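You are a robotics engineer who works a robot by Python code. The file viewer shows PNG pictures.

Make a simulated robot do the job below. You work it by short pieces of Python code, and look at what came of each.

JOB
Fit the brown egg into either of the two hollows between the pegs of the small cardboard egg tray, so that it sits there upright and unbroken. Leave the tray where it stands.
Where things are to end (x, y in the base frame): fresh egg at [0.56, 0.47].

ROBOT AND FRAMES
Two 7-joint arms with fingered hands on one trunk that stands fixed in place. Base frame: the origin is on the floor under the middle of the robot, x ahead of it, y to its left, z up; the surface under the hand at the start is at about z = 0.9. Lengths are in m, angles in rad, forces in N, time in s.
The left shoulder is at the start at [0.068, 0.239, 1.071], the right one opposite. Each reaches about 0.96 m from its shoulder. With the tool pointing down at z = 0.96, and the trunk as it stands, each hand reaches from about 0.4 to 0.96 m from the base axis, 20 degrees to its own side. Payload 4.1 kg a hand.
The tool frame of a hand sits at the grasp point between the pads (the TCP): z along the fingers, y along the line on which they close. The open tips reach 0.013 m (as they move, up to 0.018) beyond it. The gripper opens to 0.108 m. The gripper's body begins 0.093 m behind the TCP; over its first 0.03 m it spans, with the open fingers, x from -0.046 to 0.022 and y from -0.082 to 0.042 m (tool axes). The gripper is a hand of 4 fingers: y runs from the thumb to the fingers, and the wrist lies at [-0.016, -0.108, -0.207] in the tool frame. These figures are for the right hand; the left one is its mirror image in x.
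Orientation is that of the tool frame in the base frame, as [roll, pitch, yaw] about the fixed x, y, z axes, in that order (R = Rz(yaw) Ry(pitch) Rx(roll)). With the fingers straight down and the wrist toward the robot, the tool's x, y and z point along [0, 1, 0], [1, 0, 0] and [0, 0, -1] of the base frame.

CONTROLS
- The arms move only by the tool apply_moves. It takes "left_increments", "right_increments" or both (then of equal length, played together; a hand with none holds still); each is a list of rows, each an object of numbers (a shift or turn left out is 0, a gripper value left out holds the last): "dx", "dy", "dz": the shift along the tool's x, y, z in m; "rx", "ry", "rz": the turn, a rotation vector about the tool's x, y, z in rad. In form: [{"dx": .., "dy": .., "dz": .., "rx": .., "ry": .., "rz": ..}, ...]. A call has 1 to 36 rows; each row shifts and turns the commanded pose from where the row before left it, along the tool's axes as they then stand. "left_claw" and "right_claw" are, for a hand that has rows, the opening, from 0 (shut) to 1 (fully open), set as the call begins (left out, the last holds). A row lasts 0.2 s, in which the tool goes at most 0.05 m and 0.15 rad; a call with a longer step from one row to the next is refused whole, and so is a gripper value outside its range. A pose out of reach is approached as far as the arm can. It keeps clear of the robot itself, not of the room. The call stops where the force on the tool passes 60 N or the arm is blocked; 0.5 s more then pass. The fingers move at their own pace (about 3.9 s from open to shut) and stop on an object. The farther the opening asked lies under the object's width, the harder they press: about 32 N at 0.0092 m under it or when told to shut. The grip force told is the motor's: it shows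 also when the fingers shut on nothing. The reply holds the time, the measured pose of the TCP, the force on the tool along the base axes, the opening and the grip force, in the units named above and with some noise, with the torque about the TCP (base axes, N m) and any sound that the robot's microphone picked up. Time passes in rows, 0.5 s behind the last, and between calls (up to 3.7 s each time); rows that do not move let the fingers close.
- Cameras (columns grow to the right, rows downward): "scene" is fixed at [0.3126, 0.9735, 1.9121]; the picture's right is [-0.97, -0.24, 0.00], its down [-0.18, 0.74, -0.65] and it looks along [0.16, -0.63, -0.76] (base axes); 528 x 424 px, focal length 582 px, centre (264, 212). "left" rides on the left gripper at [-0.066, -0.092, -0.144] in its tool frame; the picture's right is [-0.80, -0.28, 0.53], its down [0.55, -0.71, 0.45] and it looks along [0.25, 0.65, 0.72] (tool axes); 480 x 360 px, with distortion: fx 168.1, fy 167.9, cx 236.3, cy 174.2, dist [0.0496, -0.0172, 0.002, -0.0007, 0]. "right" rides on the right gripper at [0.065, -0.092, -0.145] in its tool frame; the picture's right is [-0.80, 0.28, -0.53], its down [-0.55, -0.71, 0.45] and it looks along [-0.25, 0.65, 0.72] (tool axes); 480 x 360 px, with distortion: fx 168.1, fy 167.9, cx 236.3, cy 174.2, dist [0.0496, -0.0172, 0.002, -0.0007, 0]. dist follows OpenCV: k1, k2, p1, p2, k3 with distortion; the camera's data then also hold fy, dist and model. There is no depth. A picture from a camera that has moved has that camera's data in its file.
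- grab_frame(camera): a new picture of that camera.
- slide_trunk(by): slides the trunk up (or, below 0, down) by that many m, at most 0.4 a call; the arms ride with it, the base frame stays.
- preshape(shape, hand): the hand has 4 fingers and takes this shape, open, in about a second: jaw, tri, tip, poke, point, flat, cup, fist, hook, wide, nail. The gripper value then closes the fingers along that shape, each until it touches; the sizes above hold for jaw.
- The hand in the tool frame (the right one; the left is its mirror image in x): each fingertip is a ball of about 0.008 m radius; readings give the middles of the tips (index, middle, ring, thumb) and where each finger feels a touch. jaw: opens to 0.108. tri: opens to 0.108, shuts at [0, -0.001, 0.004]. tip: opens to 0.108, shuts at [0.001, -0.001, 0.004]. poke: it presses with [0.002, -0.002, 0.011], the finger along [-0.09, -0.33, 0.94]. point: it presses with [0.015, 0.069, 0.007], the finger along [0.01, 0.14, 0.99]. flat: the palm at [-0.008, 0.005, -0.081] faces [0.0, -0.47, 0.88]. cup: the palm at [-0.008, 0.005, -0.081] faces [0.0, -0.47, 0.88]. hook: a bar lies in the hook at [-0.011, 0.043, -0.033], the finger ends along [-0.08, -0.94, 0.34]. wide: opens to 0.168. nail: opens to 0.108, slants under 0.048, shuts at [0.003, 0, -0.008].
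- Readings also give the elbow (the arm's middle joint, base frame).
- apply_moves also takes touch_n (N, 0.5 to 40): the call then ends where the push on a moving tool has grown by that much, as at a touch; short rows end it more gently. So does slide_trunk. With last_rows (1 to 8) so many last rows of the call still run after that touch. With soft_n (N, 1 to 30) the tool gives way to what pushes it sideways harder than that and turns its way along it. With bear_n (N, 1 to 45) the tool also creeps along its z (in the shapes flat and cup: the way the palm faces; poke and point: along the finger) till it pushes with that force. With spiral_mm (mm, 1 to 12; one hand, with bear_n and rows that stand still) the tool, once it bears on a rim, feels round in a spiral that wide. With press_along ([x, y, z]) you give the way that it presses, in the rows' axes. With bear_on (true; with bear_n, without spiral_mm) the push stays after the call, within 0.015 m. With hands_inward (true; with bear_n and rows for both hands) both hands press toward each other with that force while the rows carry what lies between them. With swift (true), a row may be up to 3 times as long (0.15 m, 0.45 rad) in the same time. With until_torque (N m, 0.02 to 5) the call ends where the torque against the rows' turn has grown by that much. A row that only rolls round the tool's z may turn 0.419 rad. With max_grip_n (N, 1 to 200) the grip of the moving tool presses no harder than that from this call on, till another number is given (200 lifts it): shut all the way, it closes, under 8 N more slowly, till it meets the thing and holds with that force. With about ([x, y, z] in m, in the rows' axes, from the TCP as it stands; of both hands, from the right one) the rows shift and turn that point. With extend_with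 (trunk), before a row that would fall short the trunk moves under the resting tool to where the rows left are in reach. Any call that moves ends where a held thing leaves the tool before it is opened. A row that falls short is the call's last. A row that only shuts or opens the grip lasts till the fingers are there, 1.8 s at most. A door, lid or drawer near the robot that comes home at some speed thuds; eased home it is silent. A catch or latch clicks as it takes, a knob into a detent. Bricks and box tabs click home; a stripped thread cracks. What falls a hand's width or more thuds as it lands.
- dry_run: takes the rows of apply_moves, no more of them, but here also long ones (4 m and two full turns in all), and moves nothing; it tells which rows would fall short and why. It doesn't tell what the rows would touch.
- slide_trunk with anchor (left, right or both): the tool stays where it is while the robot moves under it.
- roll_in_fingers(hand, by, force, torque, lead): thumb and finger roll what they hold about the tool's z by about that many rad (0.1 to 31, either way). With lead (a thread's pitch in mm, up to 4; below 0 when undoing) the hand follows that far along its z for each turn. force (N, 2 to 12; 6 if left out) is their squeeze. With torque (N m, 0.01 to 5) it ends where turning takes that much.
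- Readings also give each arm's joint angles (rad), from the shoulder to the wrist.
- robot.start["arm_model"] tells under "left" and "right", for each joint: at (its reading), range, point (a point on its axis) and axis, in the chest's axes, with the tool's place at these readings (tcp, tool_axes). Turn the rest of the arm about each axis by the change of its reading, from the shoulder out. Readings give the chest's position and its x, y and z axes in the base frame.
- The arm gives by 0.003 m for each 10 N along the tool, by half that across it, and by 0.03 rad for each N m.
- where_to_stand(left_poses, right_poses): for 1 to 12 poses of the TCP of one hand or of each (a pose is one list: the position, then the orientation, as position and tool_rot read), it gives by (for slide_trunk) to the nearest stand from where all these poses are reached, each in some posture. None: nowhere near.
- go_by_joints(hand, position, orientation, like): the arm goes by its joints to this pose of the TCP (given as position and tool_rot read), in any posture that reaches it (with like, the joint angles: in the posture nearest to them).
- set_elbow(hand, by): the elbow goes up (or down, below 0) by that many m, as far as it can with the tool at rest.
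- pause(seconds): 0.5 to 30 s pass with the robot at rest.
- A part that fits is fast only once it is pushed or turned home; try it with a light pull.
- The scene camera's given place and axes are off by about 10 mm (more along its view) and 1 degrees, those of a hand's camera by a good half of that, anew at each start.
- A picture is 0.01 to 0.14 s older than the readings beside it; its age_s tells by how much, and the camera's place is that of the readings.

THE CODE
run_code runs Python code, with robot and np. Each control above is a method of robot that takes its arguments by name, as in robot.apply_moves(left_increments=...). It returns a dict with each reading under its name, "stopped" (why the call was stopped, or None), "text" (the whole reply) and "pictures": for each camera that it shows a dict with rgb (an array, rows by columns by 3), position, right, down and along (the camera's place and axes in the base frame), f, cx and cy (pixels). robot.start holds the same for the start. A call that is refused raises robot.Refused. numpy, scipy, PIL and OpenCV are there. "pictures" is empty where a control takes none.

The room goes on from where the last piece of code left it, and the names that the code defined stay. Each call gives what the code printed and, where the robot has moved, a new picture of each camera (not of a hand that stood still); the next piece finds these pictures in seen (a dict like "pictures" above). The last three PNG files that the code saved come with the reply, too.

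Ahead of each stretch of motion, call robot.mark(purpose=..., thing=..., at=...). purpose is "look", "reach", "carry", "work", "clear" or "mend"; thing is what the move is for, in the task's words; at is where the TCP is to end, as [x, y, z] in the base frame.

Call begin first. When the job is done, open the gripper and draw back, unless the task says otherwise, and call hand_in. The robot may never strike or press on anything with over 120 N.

Request:
begin()

```text
The code runs in /workdir/runs/start0.
time: 0.0
left_position: [0.4106, 0.5061, 1.1301]
left_tool_rot: [-3.14, 0.001, 1.571]
left_ft_force: [0.6, 0.8, 0.7]
left_torque: [-0.01, 0.03, 0.0]
left_opening: 0.1079
left_gripper_force: 0.0
left_shape: jaw
left_fingertips: [[-0.0099, 0.0611, 0.0041], [0.011, 0.062, 0.004], [0.0281, 0.062, 0.0001], [0.0069, -0.0615, 0.0019]]
left_joint angles: [-0.091, 1.576, 0.956, 2.173, 1.714, -1.74, 0.597]
left_elbow: [0.0801, 0.6222, 1.0976]
right_position: [0.6674, 0.0817, 1.1996]
right_tool_rot: [-3.14, 0.003, 1.572]
right_ft_force: [-0.2, -0.4, 0.2]
right_torque: [0.03, -0.02, -0.01]
right_opening: 0.1078
right_gripper_force: 0.0
right_shape: jaw
right_fingertips: [[0.0091, 0.0606, 0.0038], [-0.0101, 0.0619, 0.0043], [-0.0282, 0.0618, 0.0004], [-0.0066, -0.0613, 0.0022]]
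right_joint angles: [2.066, 0.497, -1.178, 0.969, -1.738, 1.604, -2.232]
right_elbow: [0.421, -0.2195, 1.2979]
trunk travel left (down, up): [-0.577, 0.363]
chest position: [0.0038, 0.0029, 1.0706]
chest axes: [[1.0, 0.0, -0.0033], [0.0, 1.0, -0.0023], [0.0033, 0.0023, 1.0]]
at 0 s; pictures: scene, right, left
```

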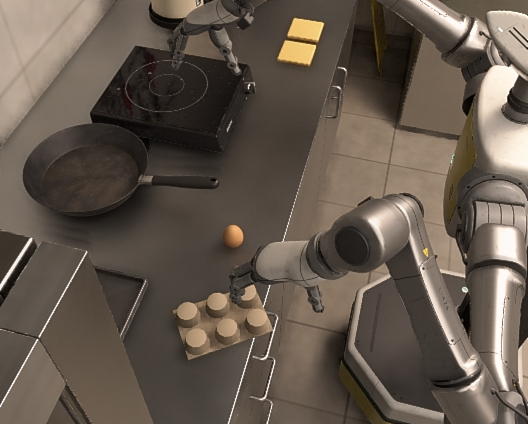

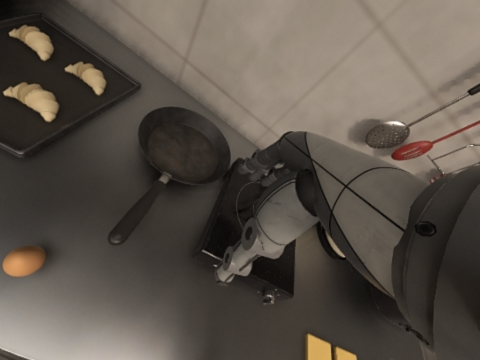

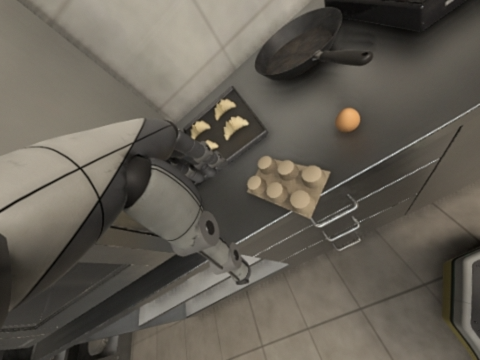

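```python
import cv2
from PIL import Image
S=robot.start
print(S.keys())
for k,p in S['pictures'].items():
    print(k,{a:(b if a!='rgb' else b.shape) for a,b in p.items()})
print(S['arm_model'])
def crop(p,box,name,s=6):
    im=Image.fromarray(p['rgb'] if isinstance(p,dict) else p).crop(box)
    im=im.resize((im.width*s,im.height*s),Image.BICUBIC); im.save(name)
P=S['pictures']
crop(P['scene'],(160,210,300,370),'a.png',6)
crop(P['left'],(230,90,380,230),'b.png',6)
crop(P['right'],(0,220,80,300),'c.png',8)
```

```text
dict_keys(['stopped', 'text', 'time', 'left_position', 'left_tool_rot', 'left_ft_force', 'left_torque', 'left_opening', 'left_gripper_force', 'left_shape', 'left_fingertips', 'left_joint angles', 'left_elbow', 'right_position', 'right_tool_rot', 'right_ft_force', 'right_torque', 'right_opening', 'right_gripper_force', 'right_shape', 'right_fingertips', 'right_joint angles', 'right_elbow', 'trunk travel left (down, up)', 'chest position', 'chest axes', 'pictures', 'arm_model'])
scene {'position': array([0.3126, 0.9735, 1.9121]), 'right': array([-0.9701, -0.2427,  0.    ]), 'down': array([-0.1847,  0.7381, -0.6489]), 'along': array([ 0.1575, -0.6295, -0.7608]), 'f': 582.5, 'cx': 264.0, 'cy': 212.0, 'age_s': 0.109, 'rgb': (424, 528, 3)}
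right {'position': array([0.5771, 0.1481, 1.3448]), 'right': array([ 0.2832, -0.798 ,  0.532 ]), 'down': array([-0.7056, -0.5491, -0.448 ]), 'along': array([ 0.6495, -0.2485, -0.7186]), 'f': 168.1, 'cx': 236.3, 'cy': 174.2, 'fy': 167.9, 'dist': array([ 0.0496, -0.0172,  0.002 , -0.0007,  0.    ]), 'model': 'radial', 'age_s': 0.029, 'rgb': (360, 480, 3)}
left {'position': array([0.3209, 0.4407, 1.2753]), 'right': array([-0.2824, -0.7988, -0.5312]), 'down': array([-0.7067,  0.5476, -0.4479]), 'along': array([ 0.6487,  0.2489, -0.7192]), 'f': 168.1, 'cx': 236.3, 'cy': 174.2, 'fy': 167.9, 'dist': array([ 0.0496, -0.0172,  0.002 , -0.0007,  0.    ]), 'model': 'radial', 'age_s': 0.022, 'rgb': (360, 480, 3)}
{'left': {'at': [-0.09146, 1.57603, 0.95592, 2.17206, 1.71374, -1.74062, 0.5976], 'range': [[-1.15192, 2.96706], [-0.40143, 2.56563], [-2.56563, 2.56563], [0.03491, 2.51327], [-2.86234, 2.86234], [-2.00713, 2.00713], [-3.00197, 3.00197]], 'point': [[0.0665, 0.1632, 0.0009], [0.0645, 0.2367, 0.0012], [0.0614, 0.3516, 0.0022], [0.0746, 0.6198, 0.0286], [0.143, 0.5872, 0.1087], [0.2946, 0.5159, 0.2717], [0.328, 0.5161, 0.228]], 'axis': [[0.001, -0.9547, -0.2977], [0.9961, 0.0272, -0.0839], [0.0265, -0.9996, -0.0087], [0.7652, 0.0259, -0.6433], [-0.5454, 0.5569, -0.6264], [-0.4476, -0.8254, -0.3441], [-0.6062, -0.0028, 0.7953]], 'slides': [False, False, False, False, False, False, False], 'tcp': [0.404, 0.5005, 0.0653], 'tool_axes': [[0.0001, 1.0, 0.0036], [1.0, -0.0001, 0.0056], [0.0056, 0.0036, -1.0]]}, 'right': {'at': [2.06647, 0.49812, -1.17792, 0.96901, -1.73835, 1.60343, -2.23263], 'range': [[-1.15192, 2.96706], [-0.40143, 2.56563], [-2.56563, 2.56563], [0.03491, 2.51327], [-2.86234, 2.86234], [-2.00713, 2.00713], [-3.00197, 3.00197]], 'point': [[0.0665, -0.1681, 0.0001],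 [0.0855, -0.2323, 0.0307], [0.1844, -0.2382, 0.0889], [0.4144, -0.2208, 0.229], [0.4867, -0.1567, 0.2821], [0.551, 0.0602, 0.3411], [0.5843, 0.0603, 0.2973]], 'axis': [[-0.001, -0.956, 0.2933], [0.4784, -0.258, -0.8394], [0.8608, -0.0514, 0.5064], [-0.5085, -0.131, 0.851], [0.4687, 0.787, 0.4012], [-0.6273, 0.6163, -0.476], [0.6062, 0.0028, -0.7953]], 'slides': [False, False, False, False, False, False, False], 'tcp': [0.6604, 0.0771, 0.1348], 'tool_axes': [[0.0, 1.0, 0.0036], [1.0, -0.0001, 0.0055], [0.0055, 0.0036, -1.0]]}}
at 0 s; pictures: a.png, b.png, c.png
```

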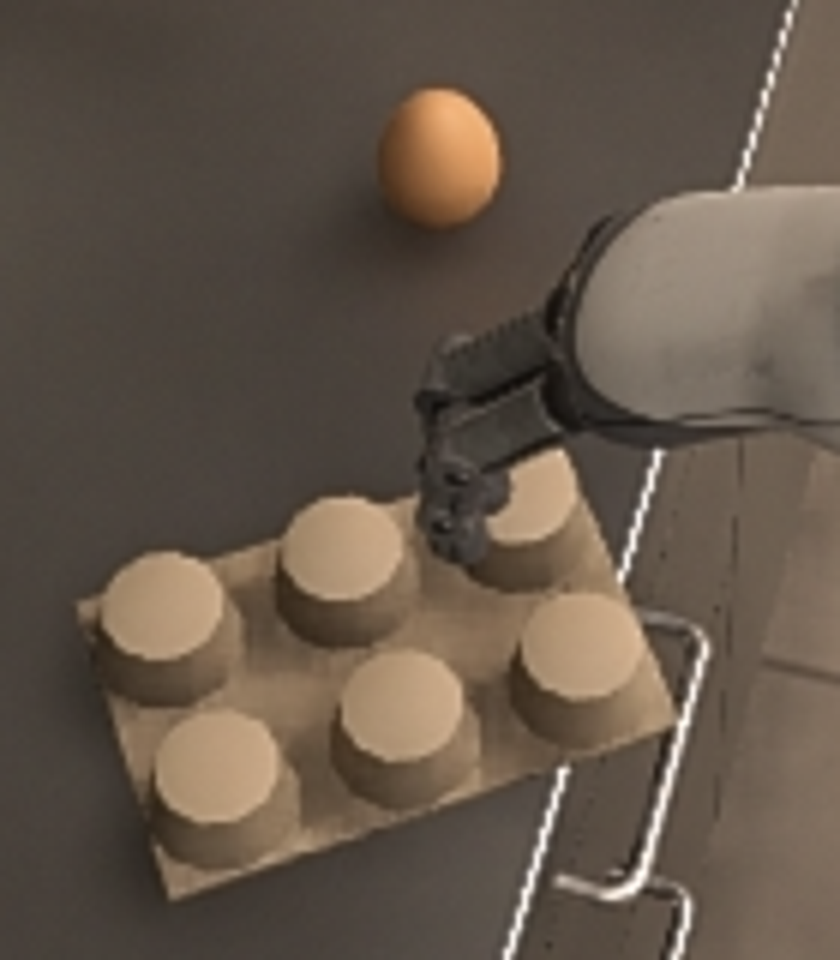

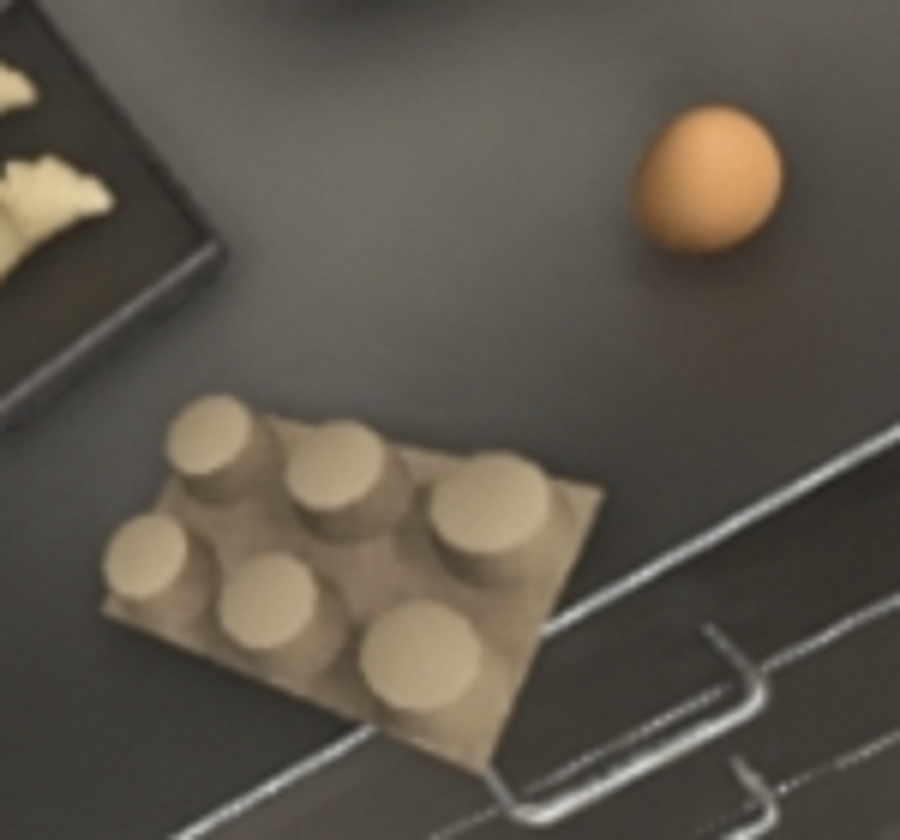

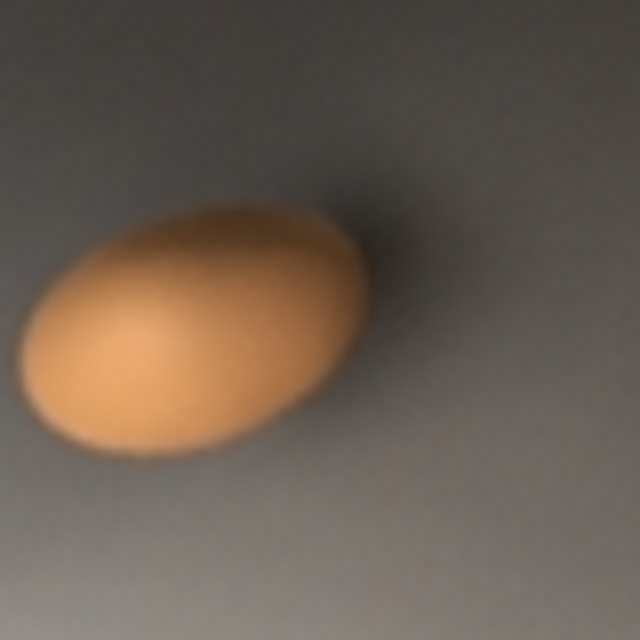

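```python
from scipy.spatial.transform import Rotation as Rot
from scipy.optimize import least_squares
def cam(p):
    R=np.array([p['right'],p['down'],p['along']],float).T
    u,_,vt=np.linalg.svd(R); R=u@vt
    K=np.array([[p['f'],0,p['cx']],[0,p.get('fy',p['f']),p['cy']],[0,0,1.]])
    return np.array(p['position'],float),R,K,np.array(p.get('dist',np.zeros(5)),float)
def ray(p,uv):
    c,R,K,d=cam(p)
    n=cv2.undistortPointsIter(np.array(uv,float).reshape(-1,1,2),K,d,None,None,(3,100,1e-9)).reshape(-1,2)
    v=np.c_[n,np.ones(len(n))]@R.T
    return c,v/np.linalg.norm(v,axis=1)[:,None]
def proj(p,X):
    c,R,K,d=cam(p)
    Y=(np.atleast_2d(X)-c)@R
    return cv2.projectPoints(Y,np.zeros(3),np.zeros(3),K,d)[0].reshape(-1,2)
def onz(p,uv,z):
    c,v=ray(p,uv); return c+v*((z-c[2])/v[:,2])[:,None]
def tri(obs):
    A=np.zeros((3,3));b=np.zeros(3);L=[]
    for p,uv in obs:
        c,v=ray(p,uv);v=v[0];M=np.eye(3)-np.outer(v,v);A+=M;b+=M@c;L.append((c,M))
    X=np.linalg.solve(A,b)
    return X,[round(float(np.linalg.norm(M@(X-c))),4) for c,M in L]
np.set_printoptions(precision=4,suppress=True,linewidth=150)
def avg(camn,n=6):
    fs=[robot.grab_frame(camera=camn) for _ in range(n)]
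    fs=[f['pictures'][camn] if 'pictures' in f else f for f in fs]
    p=dict(fs[-1]); p['f32']=np.mean([f['rgb'].astype(float) for f in fs],0); p['rgb']=p['f32'].round().astype(np.uint8)
    for k in ['position','right','down','along']: p[k]=np.mean([f[k] for f in fs],0)
    return p
A0={k:avg(k) for k in ['scene','left','right']}
sc=lambda x,y:(160+x/6-.5,210+y/6-.5)
lf=lambda x,y:(230+x/6-.5,90+y/6-.5)
pegS=[sc(162,605),sc(342,548),sc(522,490),sc(216,766),sc(402,705),sc(582,645)]
pegL=[lf(209,434),lf(335,464),lf(490,503),lf(145,556),lf(266,601),lf(420,655)]
for a,b in zip(pegS,pegL): print(tri([(A0['scene'],a),(A0['left'],b)]))
print('corners')
for a,b in [(sc(170,902),lf(102,610)),(sc(677,720),lf(487,773))]: print(tri([(A0['scene'],a),(A0['left'],b)]))
eS=sc(440,158);eL=lf(708,179);eR=(195/8-.5,220+332/8-.5)
print(tri([(A0['scene'],eS),(A0['left'],eL),(A0['right'],eR)]))
print(tri([(A0['left'],eL),(A0['right'],eR)]))
print(tri([(A0['scene'],eS),(A0['left'],eL)]))
crop(A0['scene'],(210,215,260,265),'a.png',16)
crop(A0['left'],(325,95,375,145),'b.png',16)
crop(A0['scene'],(0,0,528,424),'c.png',2)
```

```text
(array([0.5841, 0.4673, 0.9709]), [0.0059, 0.0059])
(array([0.536 , 0.4355, 0.9748]), [0.0047, 0.0047])
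(array([0.4863, 0.4058, 0.9837]), [0.0037, 0.0037])
(array([0.5517, 0.5131, 0.9687]), [0.0045, 0.0045])
(array([0.5036, 0.4811, 0.9729]), [0.0033, 0.0033])
(array([0.4567, 0.449 , 0.977 ]), [0.0017, 0.0017])
corners
(array([0.5581, 0.5461, 0.9434]), [0.0035, 0.0035])
(array([0.4259, 0.4529, 0.9519]), [0.0014, 0.0014])
(array([0.5648, 0.2668, 0.9476]), [0.0111, 0.0148, 0.0059])
(array([0.5711, 0.2705, 0.9343]), [0.0079, 0.0079])
(array([0.5462, 0.2919, 0.9846]), [0.0079, 0.0079])
at 0 s; pictures: a.png, b.png, c.png
```

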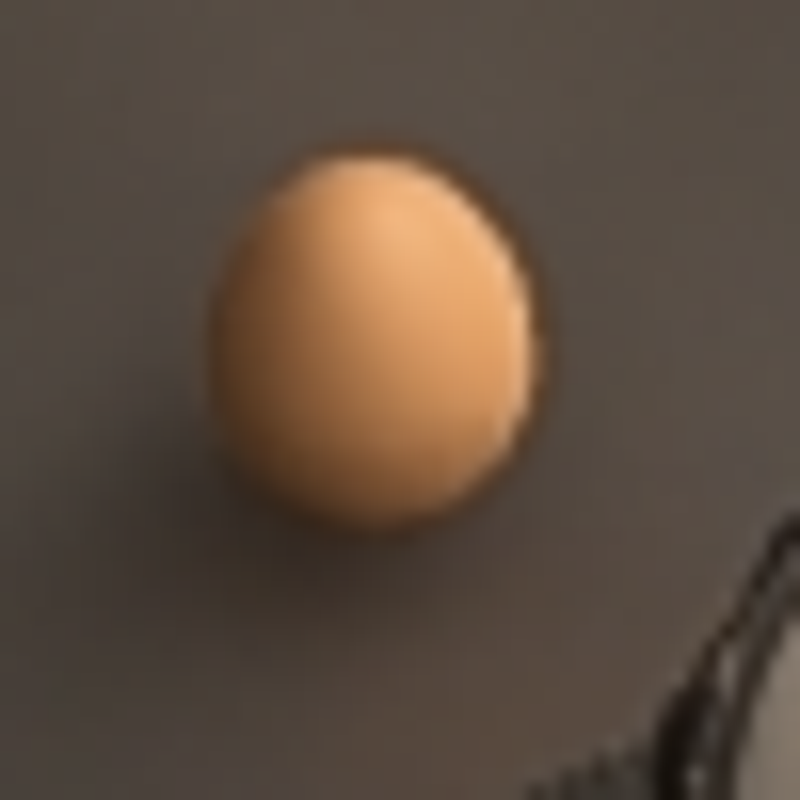

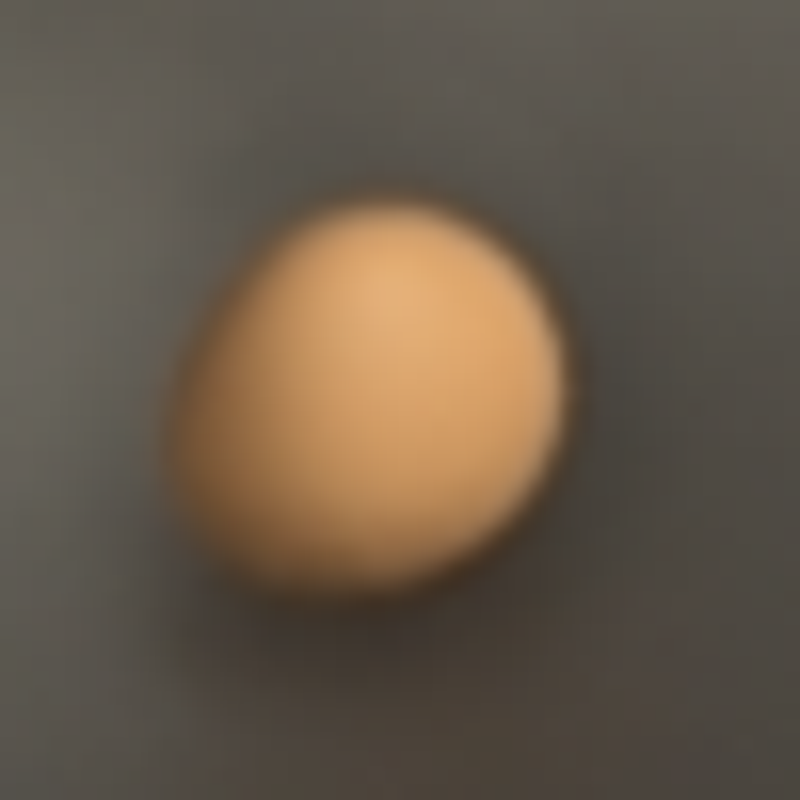

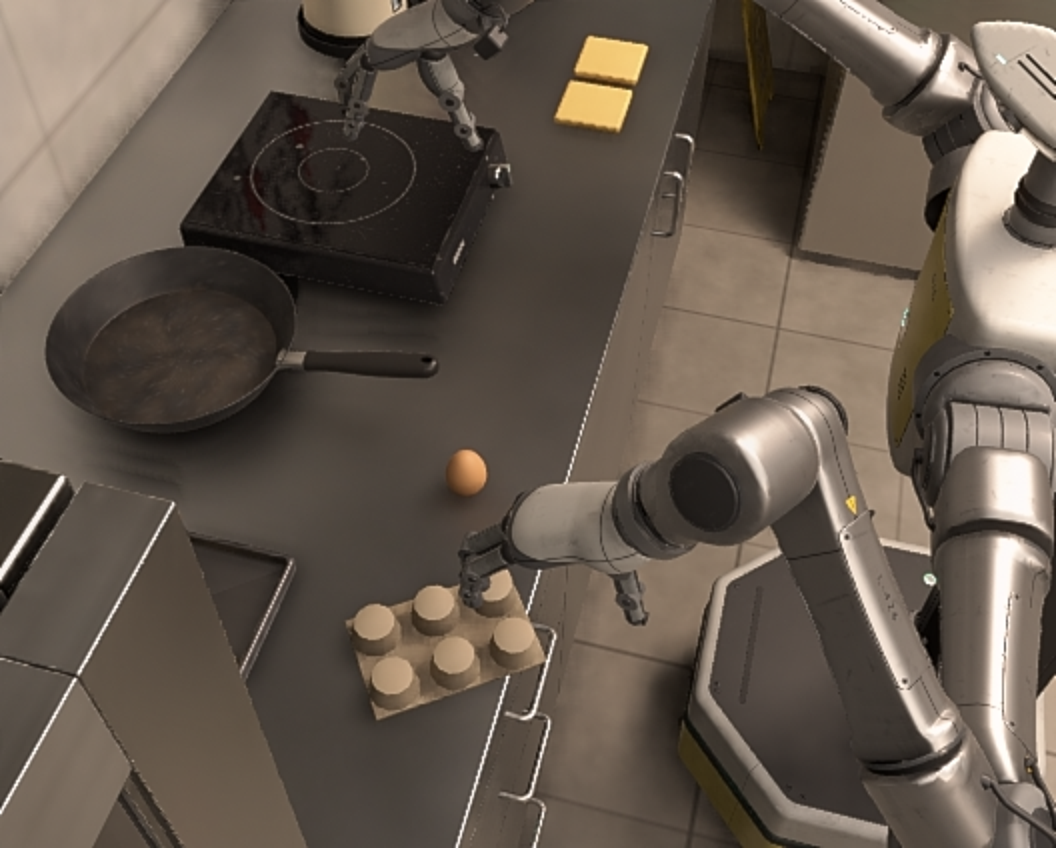

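```python
from scipy.ndimage import map_coordinates, gaussian_filter
def outline(p,c0,rmax,n=48):
    im=p.get('f32',p['rgb'].astype(float))
    g=(im[...,0]-im[...,2])
    pts=[]
    for a in np.linspace(0,2*np.pi,n,endpoint=False):
        r=np.arange(0,rmax,0.05)
        x=c0[0]+r*np.cos(a);y=c0[1]+r*np.sin(a)
        v=map_coordinates(gaussian_filter(g,.5),[y,x],order=3,mode='nearest')
        d=np.gradient(v); d[r<rmax*.35]=0
        i=np.argmin(d); pts.append((x[i],y[i]))
    return np.array(pts)
O={'scene':outline(A0['scene'],eS,16),'left':outline(A0['left'],eL,18),'right':outline(A0['right'],eR,26)}
def ell_res(p,pts,C,ax,a,b):
    c,v=ray(p,pts)
    M=(np.eye(3)-np.outer(ax,ax))/a+np.outer(ax,ax)/b
    cc=M@(c-C); vv=v@M; vv/=np.linalg.norm(vv,axis=1)[:,None]
    return (np.linalg.norm(np.cross(vv,cc),axis=1)-1)*a
for init in [(0.01,0),(1.5,0),(1.5,1),(1.5,2)]:
    def f(x):
        ax=np.array([np.sin(x[0])*np.cos(x[1]),np.sin(x[0])*np.sin(x[1]),np.cos(x[0])])
        r=[]
        for i,k in enumerate(O):
            C=x[4+3*i:7+3*i]
            r+=list(ell_res(A0[k],O[k],C,ax,x[2],x[3])/0.0005); r.append((C[2]-0.928)/0.005)
        return r
    s=least_squares(f,[*init,.022,.028]+[.57,.26,.93]*3)
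    print(s.cost,s.x)
for z in (.9,.905,.93,.94):
    print(z,onz(A0['scene'],pegS,z).mean(0),onz(A0['left'],pegL,z).mean(0))
print(onz(A0['scene'],pegS,.935),onz(A0['left'],pegL,.935))
crop(A0['left'],(0,0,480,360),'a.png',3)
crop(A0['right'],(0,0,480,360),'b.png',3)
```

```text
37.84144606848627 [-0.025   6.7916  0.0214  0.0279  0.5639  0.2438  0.9316  0.5776  0.2765  0.9332  0.5665  0.2687  0.9196]
144.22573711342608 [1.8354 0.3444 0.0234 0.0215 0.5614 0.251  0.9416 0.5751 0.278  0.9368 0.5661 0.2727 0.9059]
37.841446075704596 [-0.025   0.5085  0.0214  0.0279  0.5639  0.2438  0.9316  0.5776  0.2765  0.9332  0.5665  0.2687  0.9196]
144.22573722672902 [1.8354 0.3445 0.0234 0.0215 0.5614 0.251  0.9416 0.5751 0.278  0.9368 0.5661 0.2727 0.9059]
0.9 [0.5396 0.4142 0.9   ] [0.5635 0.4649 0.9   ]
0.905 [0.5385 0.4169 0.905 ] [0.5602 0.4646 0.905 ]
0.93 [0.5329 0.4307 0.93  ] [0.5441 0.4629 0.93  ]
0.94 [0.5306 0.4363 0.94  ] [0.5376 0.4623 0.94  ]
[[0.5993 0.4429 0.935 ]
 [0.5495 0.4085 0.935 ]
 [0.4985 0.3729 0.935 ]
 [0.5643 0.4934 0.935 ]
 [0.5143 0.4589 0.935 ]
 [0.4648 0.4244 0.935 ]] [[0.608  0.4739 0.935 ]
 [0.5591 0.4378 0.935 ]
 [0.5097 0.4024 0.935 ]
 [0.5717 0.523  0.935 ]
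 [0.5227 0.4877 0.935 ]
 [0.4738 0.451  0.935 ]]
at 0 s; pictures: a.png, b.png
```

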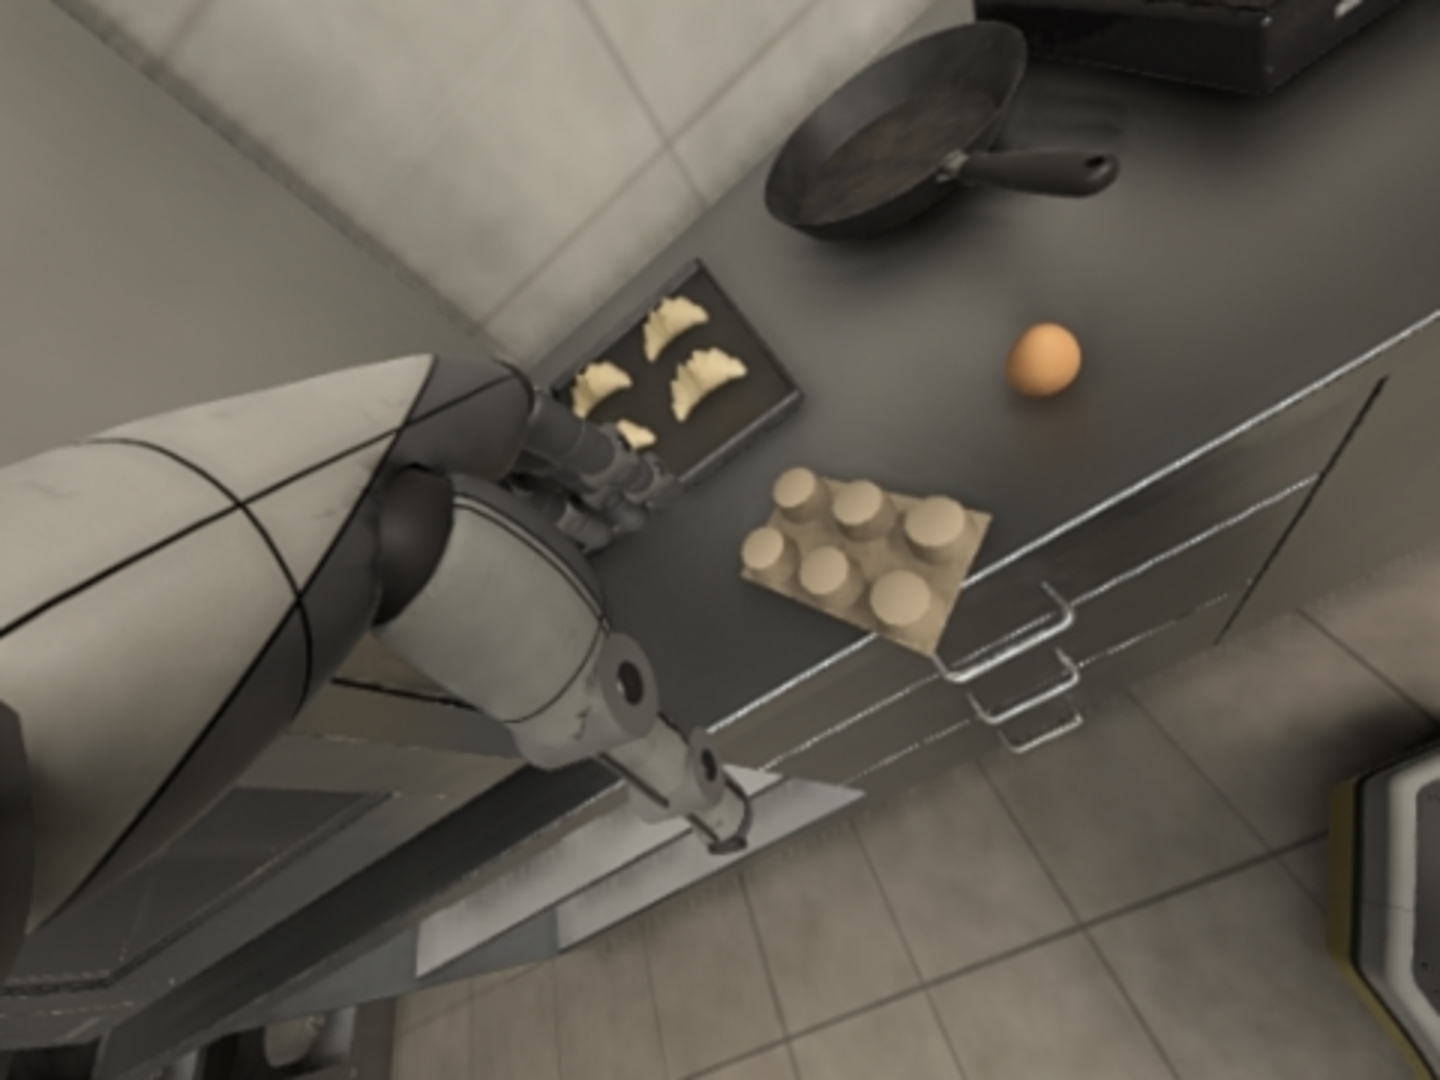

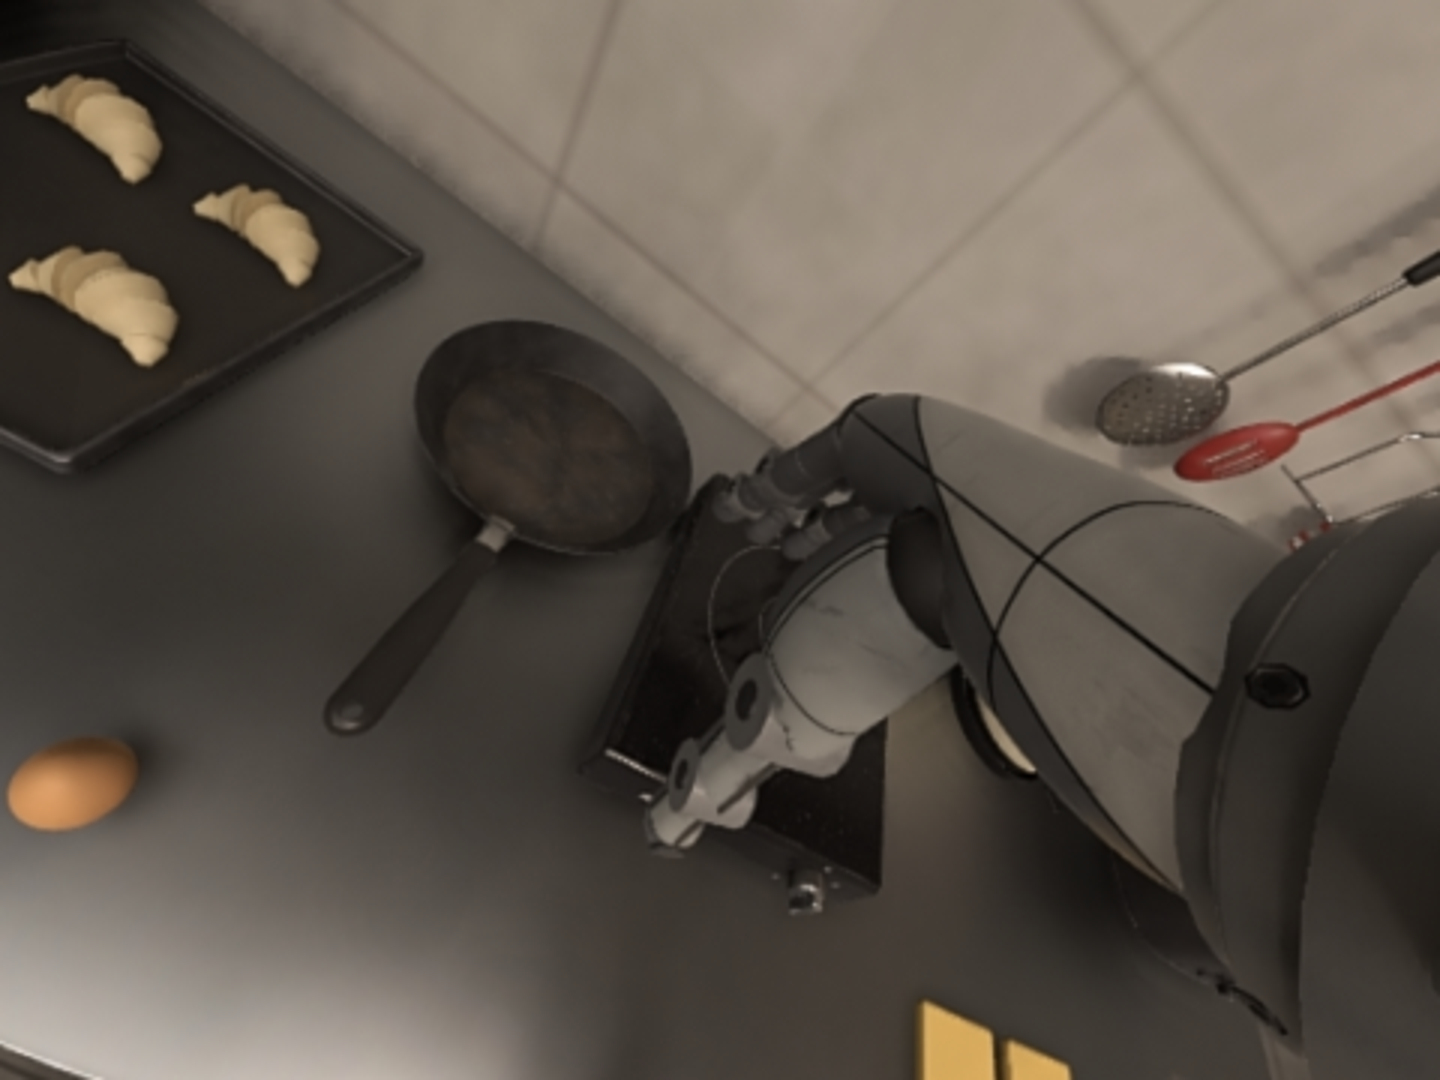

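```python
def outl(p,c0,r0,r1,n=32):
    g=gaussian_filter(p.get('f32',p['rgb'].astype(float)).mean(2),.5); pts=[]
    for a in np.linspace(0,2*np.pi,n,endpoint=False):
        r=np.arange(r0,r1,0.05);x=c0[0]+r*np.cos(a);y=c0[1]+r*np.sin(a)
        d=np.gradient(map_coordinates(g,[y,x],order=3,mode='nearest'));i=np.argmin(d)
        if 0<i<len(r)-1: pts.append((x[i],y[i]))
    return np.array(pts)
def adj(p,e):
    c,R,K,d=cam(p); R2=R@Rot.from_rotvec(e[3:]).as_matrix()
    q=dict(p); q['position']=c+R@e[:3]; q['right'],q['down'],q['along']=R2.T; return q
s2=lambda x,y:(x/2-.5,y/2-.5); s3=lambda x,y:(x/3-.5,y/3-.5)
free=[{'scene':s2(428,361),'left':s3(1096,162),'right':s3(347,714)},
{'scene':s2(294,559),'left':s3(800,394),'right':s3(63,464)},
{'scene':s2(444,303),'left':s3(1268,96),'right':s3(580,772)},
{'scene':s2(435,270),'left':s3(1268,20),'right':s3(607,750)},
{'scene':s2(293,359),'left':s3(957,163),'right':s3(492,536)},
{'left':s3(698,261),'right':s3(421,257)},
{'left':s3(746,371),'right':s3(147,364)},{'left':s3(707,317),'right':s3(298,286)},
{'left':s3(680,420),'right':s3(11,278)},{'left':s3(650,361),'right':s3(195,208)}]
IJ=[(1,-.5),(0,-.5),(-1,-.5),(1,.5),(0,.5),(-1,.5)]
rims=[('scene',A0['scene'],i,outl(A0['scene'],pegS[i],6.5,12)) for i in (0,1,3,4,5)]+[('left',A0['left'],i,outl(A0['left'],pegL[i],*rr)) for i,rr in enumerate([(4.5,9),(5.5,10),(6.5,12),(4.5,9),(5.5,10),(7,12)])]
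corn=[('scene',A0['scene'],(1,1),sc(170,900)),('scene',A0['scene'],(-1,1),sc(677,718)),('scene',A0['scene'],(1,-1),sc(76,604)),
      ('left',A0['left'],(1,1),lf(102,610)),('left',A0['left'],(-1,1),lf(487,771)),('left',A0['left'],(-1,-1),lf(603,490))]
eggs=[(k,A0[k],O[k]) for k in O]
def pegc(T,ij,z):
    u=np.array([np.cos(T[2]),np.sin(T[2])]);w=np.array([-u[1],u[0]])
    return np.r_[T[:2]+T[3]*(ij[0]*u+ij[1]*w),z]
def cornc(T,s):
    u=np.array([np.cos(T[2]),np.sin(T[2])]);w=np.array([-u[1],u[0]])
    return np.r_[T[:2]+s[0]*T[6]*u+s[1]*T[7]*w,T[8]]
extra=lambda E,T,G:[]
def unpack(x): return {'scene':x[0:6],'left':x[6:12],'right':x[12:18]},x[18:27],x[27:32],x[32:].reshape(-1,3)
def res(x):
    E,T,G,F=unpack(x); r=[]
    r+=list(E['scene']/[.008,.008,.015,.013,.013,.013])
    for k in('left','right'): r+=list(E[k]/[.004,.004,.006,.008,.008,.008])
    for k,p,i,pts in rims:
        q=adj(p,E[k]);X=onz(q,pts,T[4]);c=pegc(T,IJ[i],T[4])
        r+=list((np.linalg.norm(X-c,axis=1)-T[5])/np.linalg.norm(c-q['position'])*q['f']/1.0)
    for k,p,s,uv in corn: r+=list((proj(adj(p,E[k]),cornc(T,s))[0]-uv)/.7)
    for k,p,pts in eggs:
        q=adj(p,E[k]); r+=list(ell_res(q,pts,G[:3],np.array([0,0,1.]),G[3],G[4])/np.linalg.norm(G[:3]-q['position'])*q['f']/1.0)
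    for X,ob in zip(F,free):
        for k,uv in ob.items(): r+=list((proj(adj(VIEW[k],E[k.rstrip('0123456789')]),X)[0]-uv)/1.0)
    r.append((G[2]-G[4]-.9)/.005); r.append((T[8]-(G[2]-G[4])-.003)/.002)
    r+=extra(E,T,G)
    return np.array(r)
VIEW=dict(A0)
x0=np.r_[np.zeros(18),[.54,.455,.63,.06,.935,.017,.085,.055,.903],[.57,.27,.928,.0215,.028],np.concatenate([tri([(A0[k],uv) for k,uv in ob.items()])[0] for ob in free])]
sol=least_squares(res,x0,loss='soft_l1',x_scale=.01)
E,T,G,F=unpack(sol.x);print(sol.cost,E,T,G,F,sep='\n')
sd=np.sqrt(np.diag(np.linalg.inv(sol.jac.T@sol.jac)));print(sd[18:32])
print('hollow',pegc(T,(.5,0),T[8]))
def overlay(p,k,box,name,s=6,rb=.0215):
    q=adj(p,E[k]); im=cv2.resize(p['rgb'][box[1]:box[3],box[0]:box[2]],None,fx=s,fy=s,interpolation=cv2.INTER_CUBIC)
    t=np.linspace(0,2*np.pi,40)
    def dr(X,col):
        uv=(proj(q,X)+.5-box[:2])*s; cv2.polylines(im,[uv.round().astype(np.int32)],True,col,1)
    for ij in IJ:
        dr(pegc(T,ij,T[4])+T[5]*np.c_[np.cos(t),np.sin(t),0*t],(0,255,0)); dr(pegc(T,ij,T[8])+rb*np.c_[np.cos(t),np.sin(t),0*t],(0,128,255))
    dr(np.array([cornc(T,s_) for s_ in[(1,1),(1,-1),(-1,-1),(-1,1)]]),(255,0,0))
    Image.fromarray(im).save(name)
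overlay(A0['scene'],'scene',(160,270,290,370),'a.png',8);overlay(A0['left'],'left',(235,145,345,225),'b.png',9)
```

```text
29.007262576253567
{'scene': array([-0.0028,  0.0001,  0.0032, -0.0184, -0.0087, -0.0202]), 'left': array([ 0.0093,  0.0026,  0.0022, -0.0035,  0.0036,  0.0055]), 'right': array([ 0.0011, -0.0057, -0.0065,  0.0007,  0.0026,  0.0043])}
[0.5339 0.457  0.6306 0.06   0.9294 0.0193 0.0849 0.0544 0.9044]
[0.5684 0.2731 0.9279 0.0213 0.0273]
[[0.635  0.1847 0.9902]
 [0.7055 0.4166 0.9176]
 [0.6753 0.0222 0.9095]
 [0.6835 0.0248 0.9624]
 [0.7967 0.1867 0.9483]
 [1.0586 0.4215 0.917 ]
 [0.7942 0.4498 0.9131]
 [0.9345 0.4531 0.9124]
 [0.7987 0.5444 0.9127]
 [0.945  0.5496 0.9111]]
[0.0053 0.006  0.0079 0.0007 0.0046 0.0002 0.0011 0.001  0.0048 0.0056 0.0055 0.0045 0.0004 0.0012]
hollow [0.5581 0.4747 0.9044]
at 0 s; pictures: a.png, b.png
```

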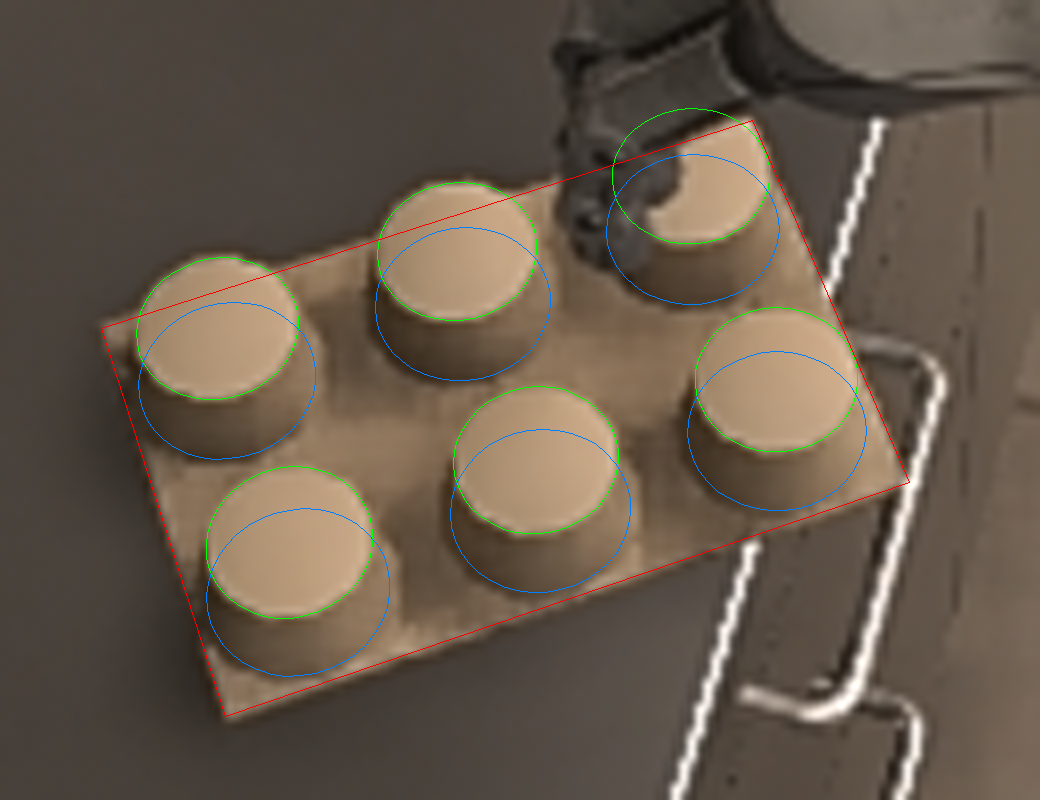

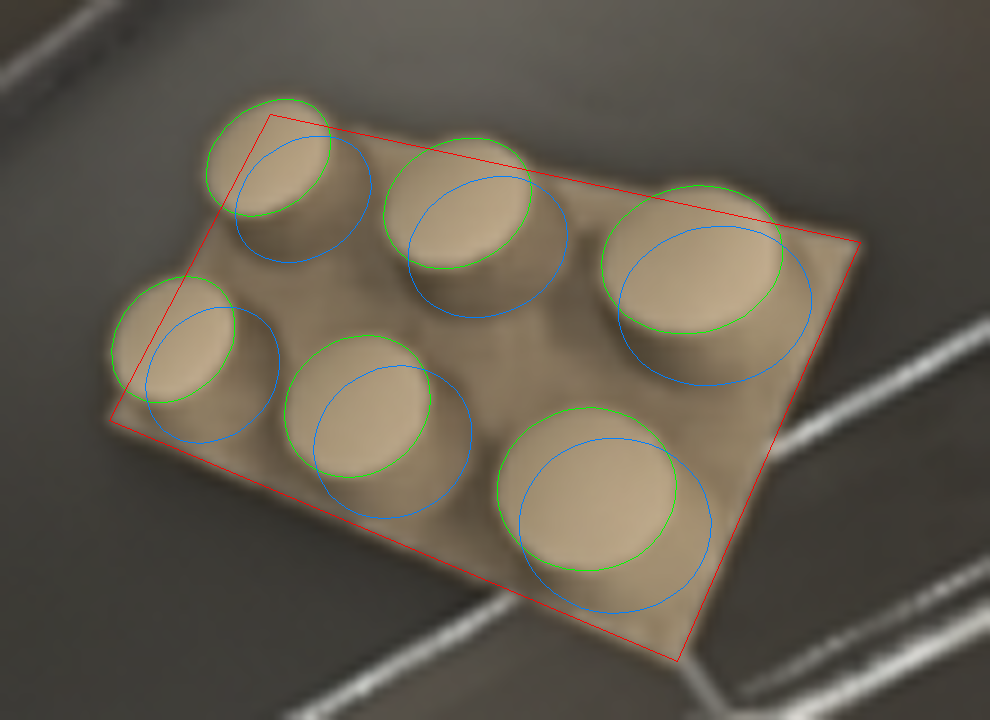

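```python
R0=np.array([[0,1,0],[1,0,0],[0,0,-1.]])
Rz=lambda a:Rot.from_euler('z',a).as_matrix()
def pose(r): return np.array(r['left_position']),Rot.from_euler('xyz',r['left_tool_rot']).as_matrix()
def rows_from(p0,Ra,poses):
    out=[]
    for p,R in poses:
        d=Ra.T@(p-p0); w=Rot.from_matrix(Ra.T@R).as_rotvec()
        out.append(dict(zip(['dx','dy','dz','rx','ry','rz'],map(float,np.r_[d,w])))); p0,Ra=p,R
    return out
def bez(cp,t):
    cp=[np.array(c,float) for c in cp]
    while len(cp)>1: cp=[a+(b-a)*t for a,b in zip(cp,cp[1:])]
    return cp[0]
def path(p0,Ra,cps,Rb,n,ease=True):
    w=Rot.from_matrix(Ra.T@Rb).as_rotvec(); ts=np.arange(1,n+1)/n
    if ease: ts=ts*ts*(3-2*ts)
    return rows_from(p0,Ra,[(bez([p0]+list(cps),t),Ra@Rot.from_rotvec(w*t).as_matrix()) for t in ts])
RG=Rz(T[2])@R0
p0,Ra=pose(S)
rows=rows_from(p0,Ra,[(np.array(q),RG) for q in ([.566,.274,1.02],[.568,.273,.94],[.568,.273,1.0],[.558,.475,1.0],[.558,.475,.945],[.558,.475,1.08])])
d=robot.dry_run(left_increments=rows);print(d['text'] if 'text' in d else d)
```

```text
every row is in reach
left fingertips at the last pose, as now bent (base frame): [[0.612, 0.502, 1.078], [0.602, 0.518, 1.078], [0.591, 0.533, 1.082], [0.504, 0.443, 1.079]]
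at 0 s; pictures: scene
```

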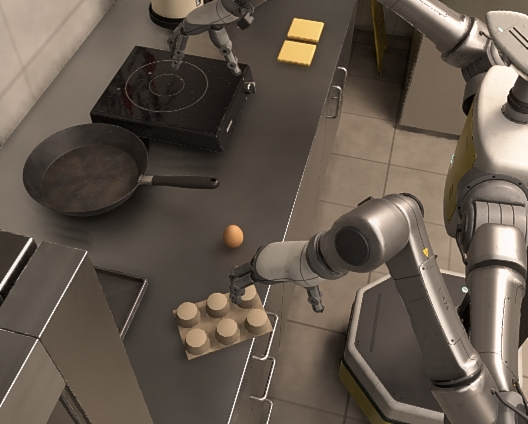

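```python
robot.mark(purpose="reach",thing="brown egg",at=[.568,.273,.942])
r=robot.preshape(shape="tri",hand="left");print(r['left_fingertips'])
p0,Ra=pose(r)
rows=path(p0,Ra,[[.568,.273,1.10],[.568,.273,1.01]],RG,15)
print(max(np.linalg.norm([q['dx'],q['dy'],q['dz']]) for q in rows))
r=robot.apply_moves(left_increments=rows,left_claw=0.72,max_grip_n=5)
print(r['text'])
r1=r
A1={k:avg(k) for k in ['scene','left','right']}
crop(A1['left'],(0,0,480,360),'a.png',3);crop(A1['scene'],(160,130,340,370),'b.png',5);crop(A1['right'],(0,120,240,360),'c.png',4)
```

```text
[[-0.0099, 0.0617, 0.0044], [0.011, 0.062, 0.004], [0.0268, -0.0064, -0.0572], [0.0069, -0.0615, 0.0019]]
0.037618402024516384
time: 5.0
left_position: [0.5698, 0.2721, 1.0111]
left_tool_rot: [-3.139, 0.003, 2.196]
left_ft_force: [-0.1, 1.0, -0.8]
left_torque: [0.01, 0.01, 0.0]
left_opening: 0.0788
left_gripper_force: 0.0
left_shape: tri
left_fingertips: [[-0.0087, 0.0464, 0.004], [0.0098, 0.0467, 0.0039], [0.0267, -0.0086, -0.0598], [0.0048, -0.0467, 0.0031]]
left_joint angles: [-0.787, 2.517, 0.977, 2.225, 1.438, -1.269, 1.965]
left_elbow: [0.2431, 0.4684, 1.3227]
right_position: [0.667, 0.0815, 1.1997]
right_tool_rot: [-3.14, 0.003, 1.572]
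right_ft_force: [0.5, 0.1, 0.6]
right_torque: [0.01, 0.0, 0.0]
right_opening: 0.1078
right_gripper_force: 0.1
right_shape: jaw
right_fingertips: [[0.0091, 0.0606, 0.0038], [-0.0101, 0.0619, 0.0043], [-0.0282, 0.0618, 0.0004], [-0.0066, -0.0613, 0.0022]]
right_joint angles: [2.068, 0.496, -1.178, 0.969, -1.738, 1.606, -2.231]
right_elbow: [0.4177, -0.2195, 1.2981]
left joints allow a turn about the tool's z of: [2.443, -0.349]
trunk travel left (down, up): [-0.577, 0.363]
chest position: [0.0045, 0.0014, 1.0695]
chest axes: [[1.0, 0.0, -0.004], [0.0, 1.0, -0.0013], [0.004, 0.0013, 1.0]]
at 5 s; pictures: scene, left, a.png, b.png, c.png
```

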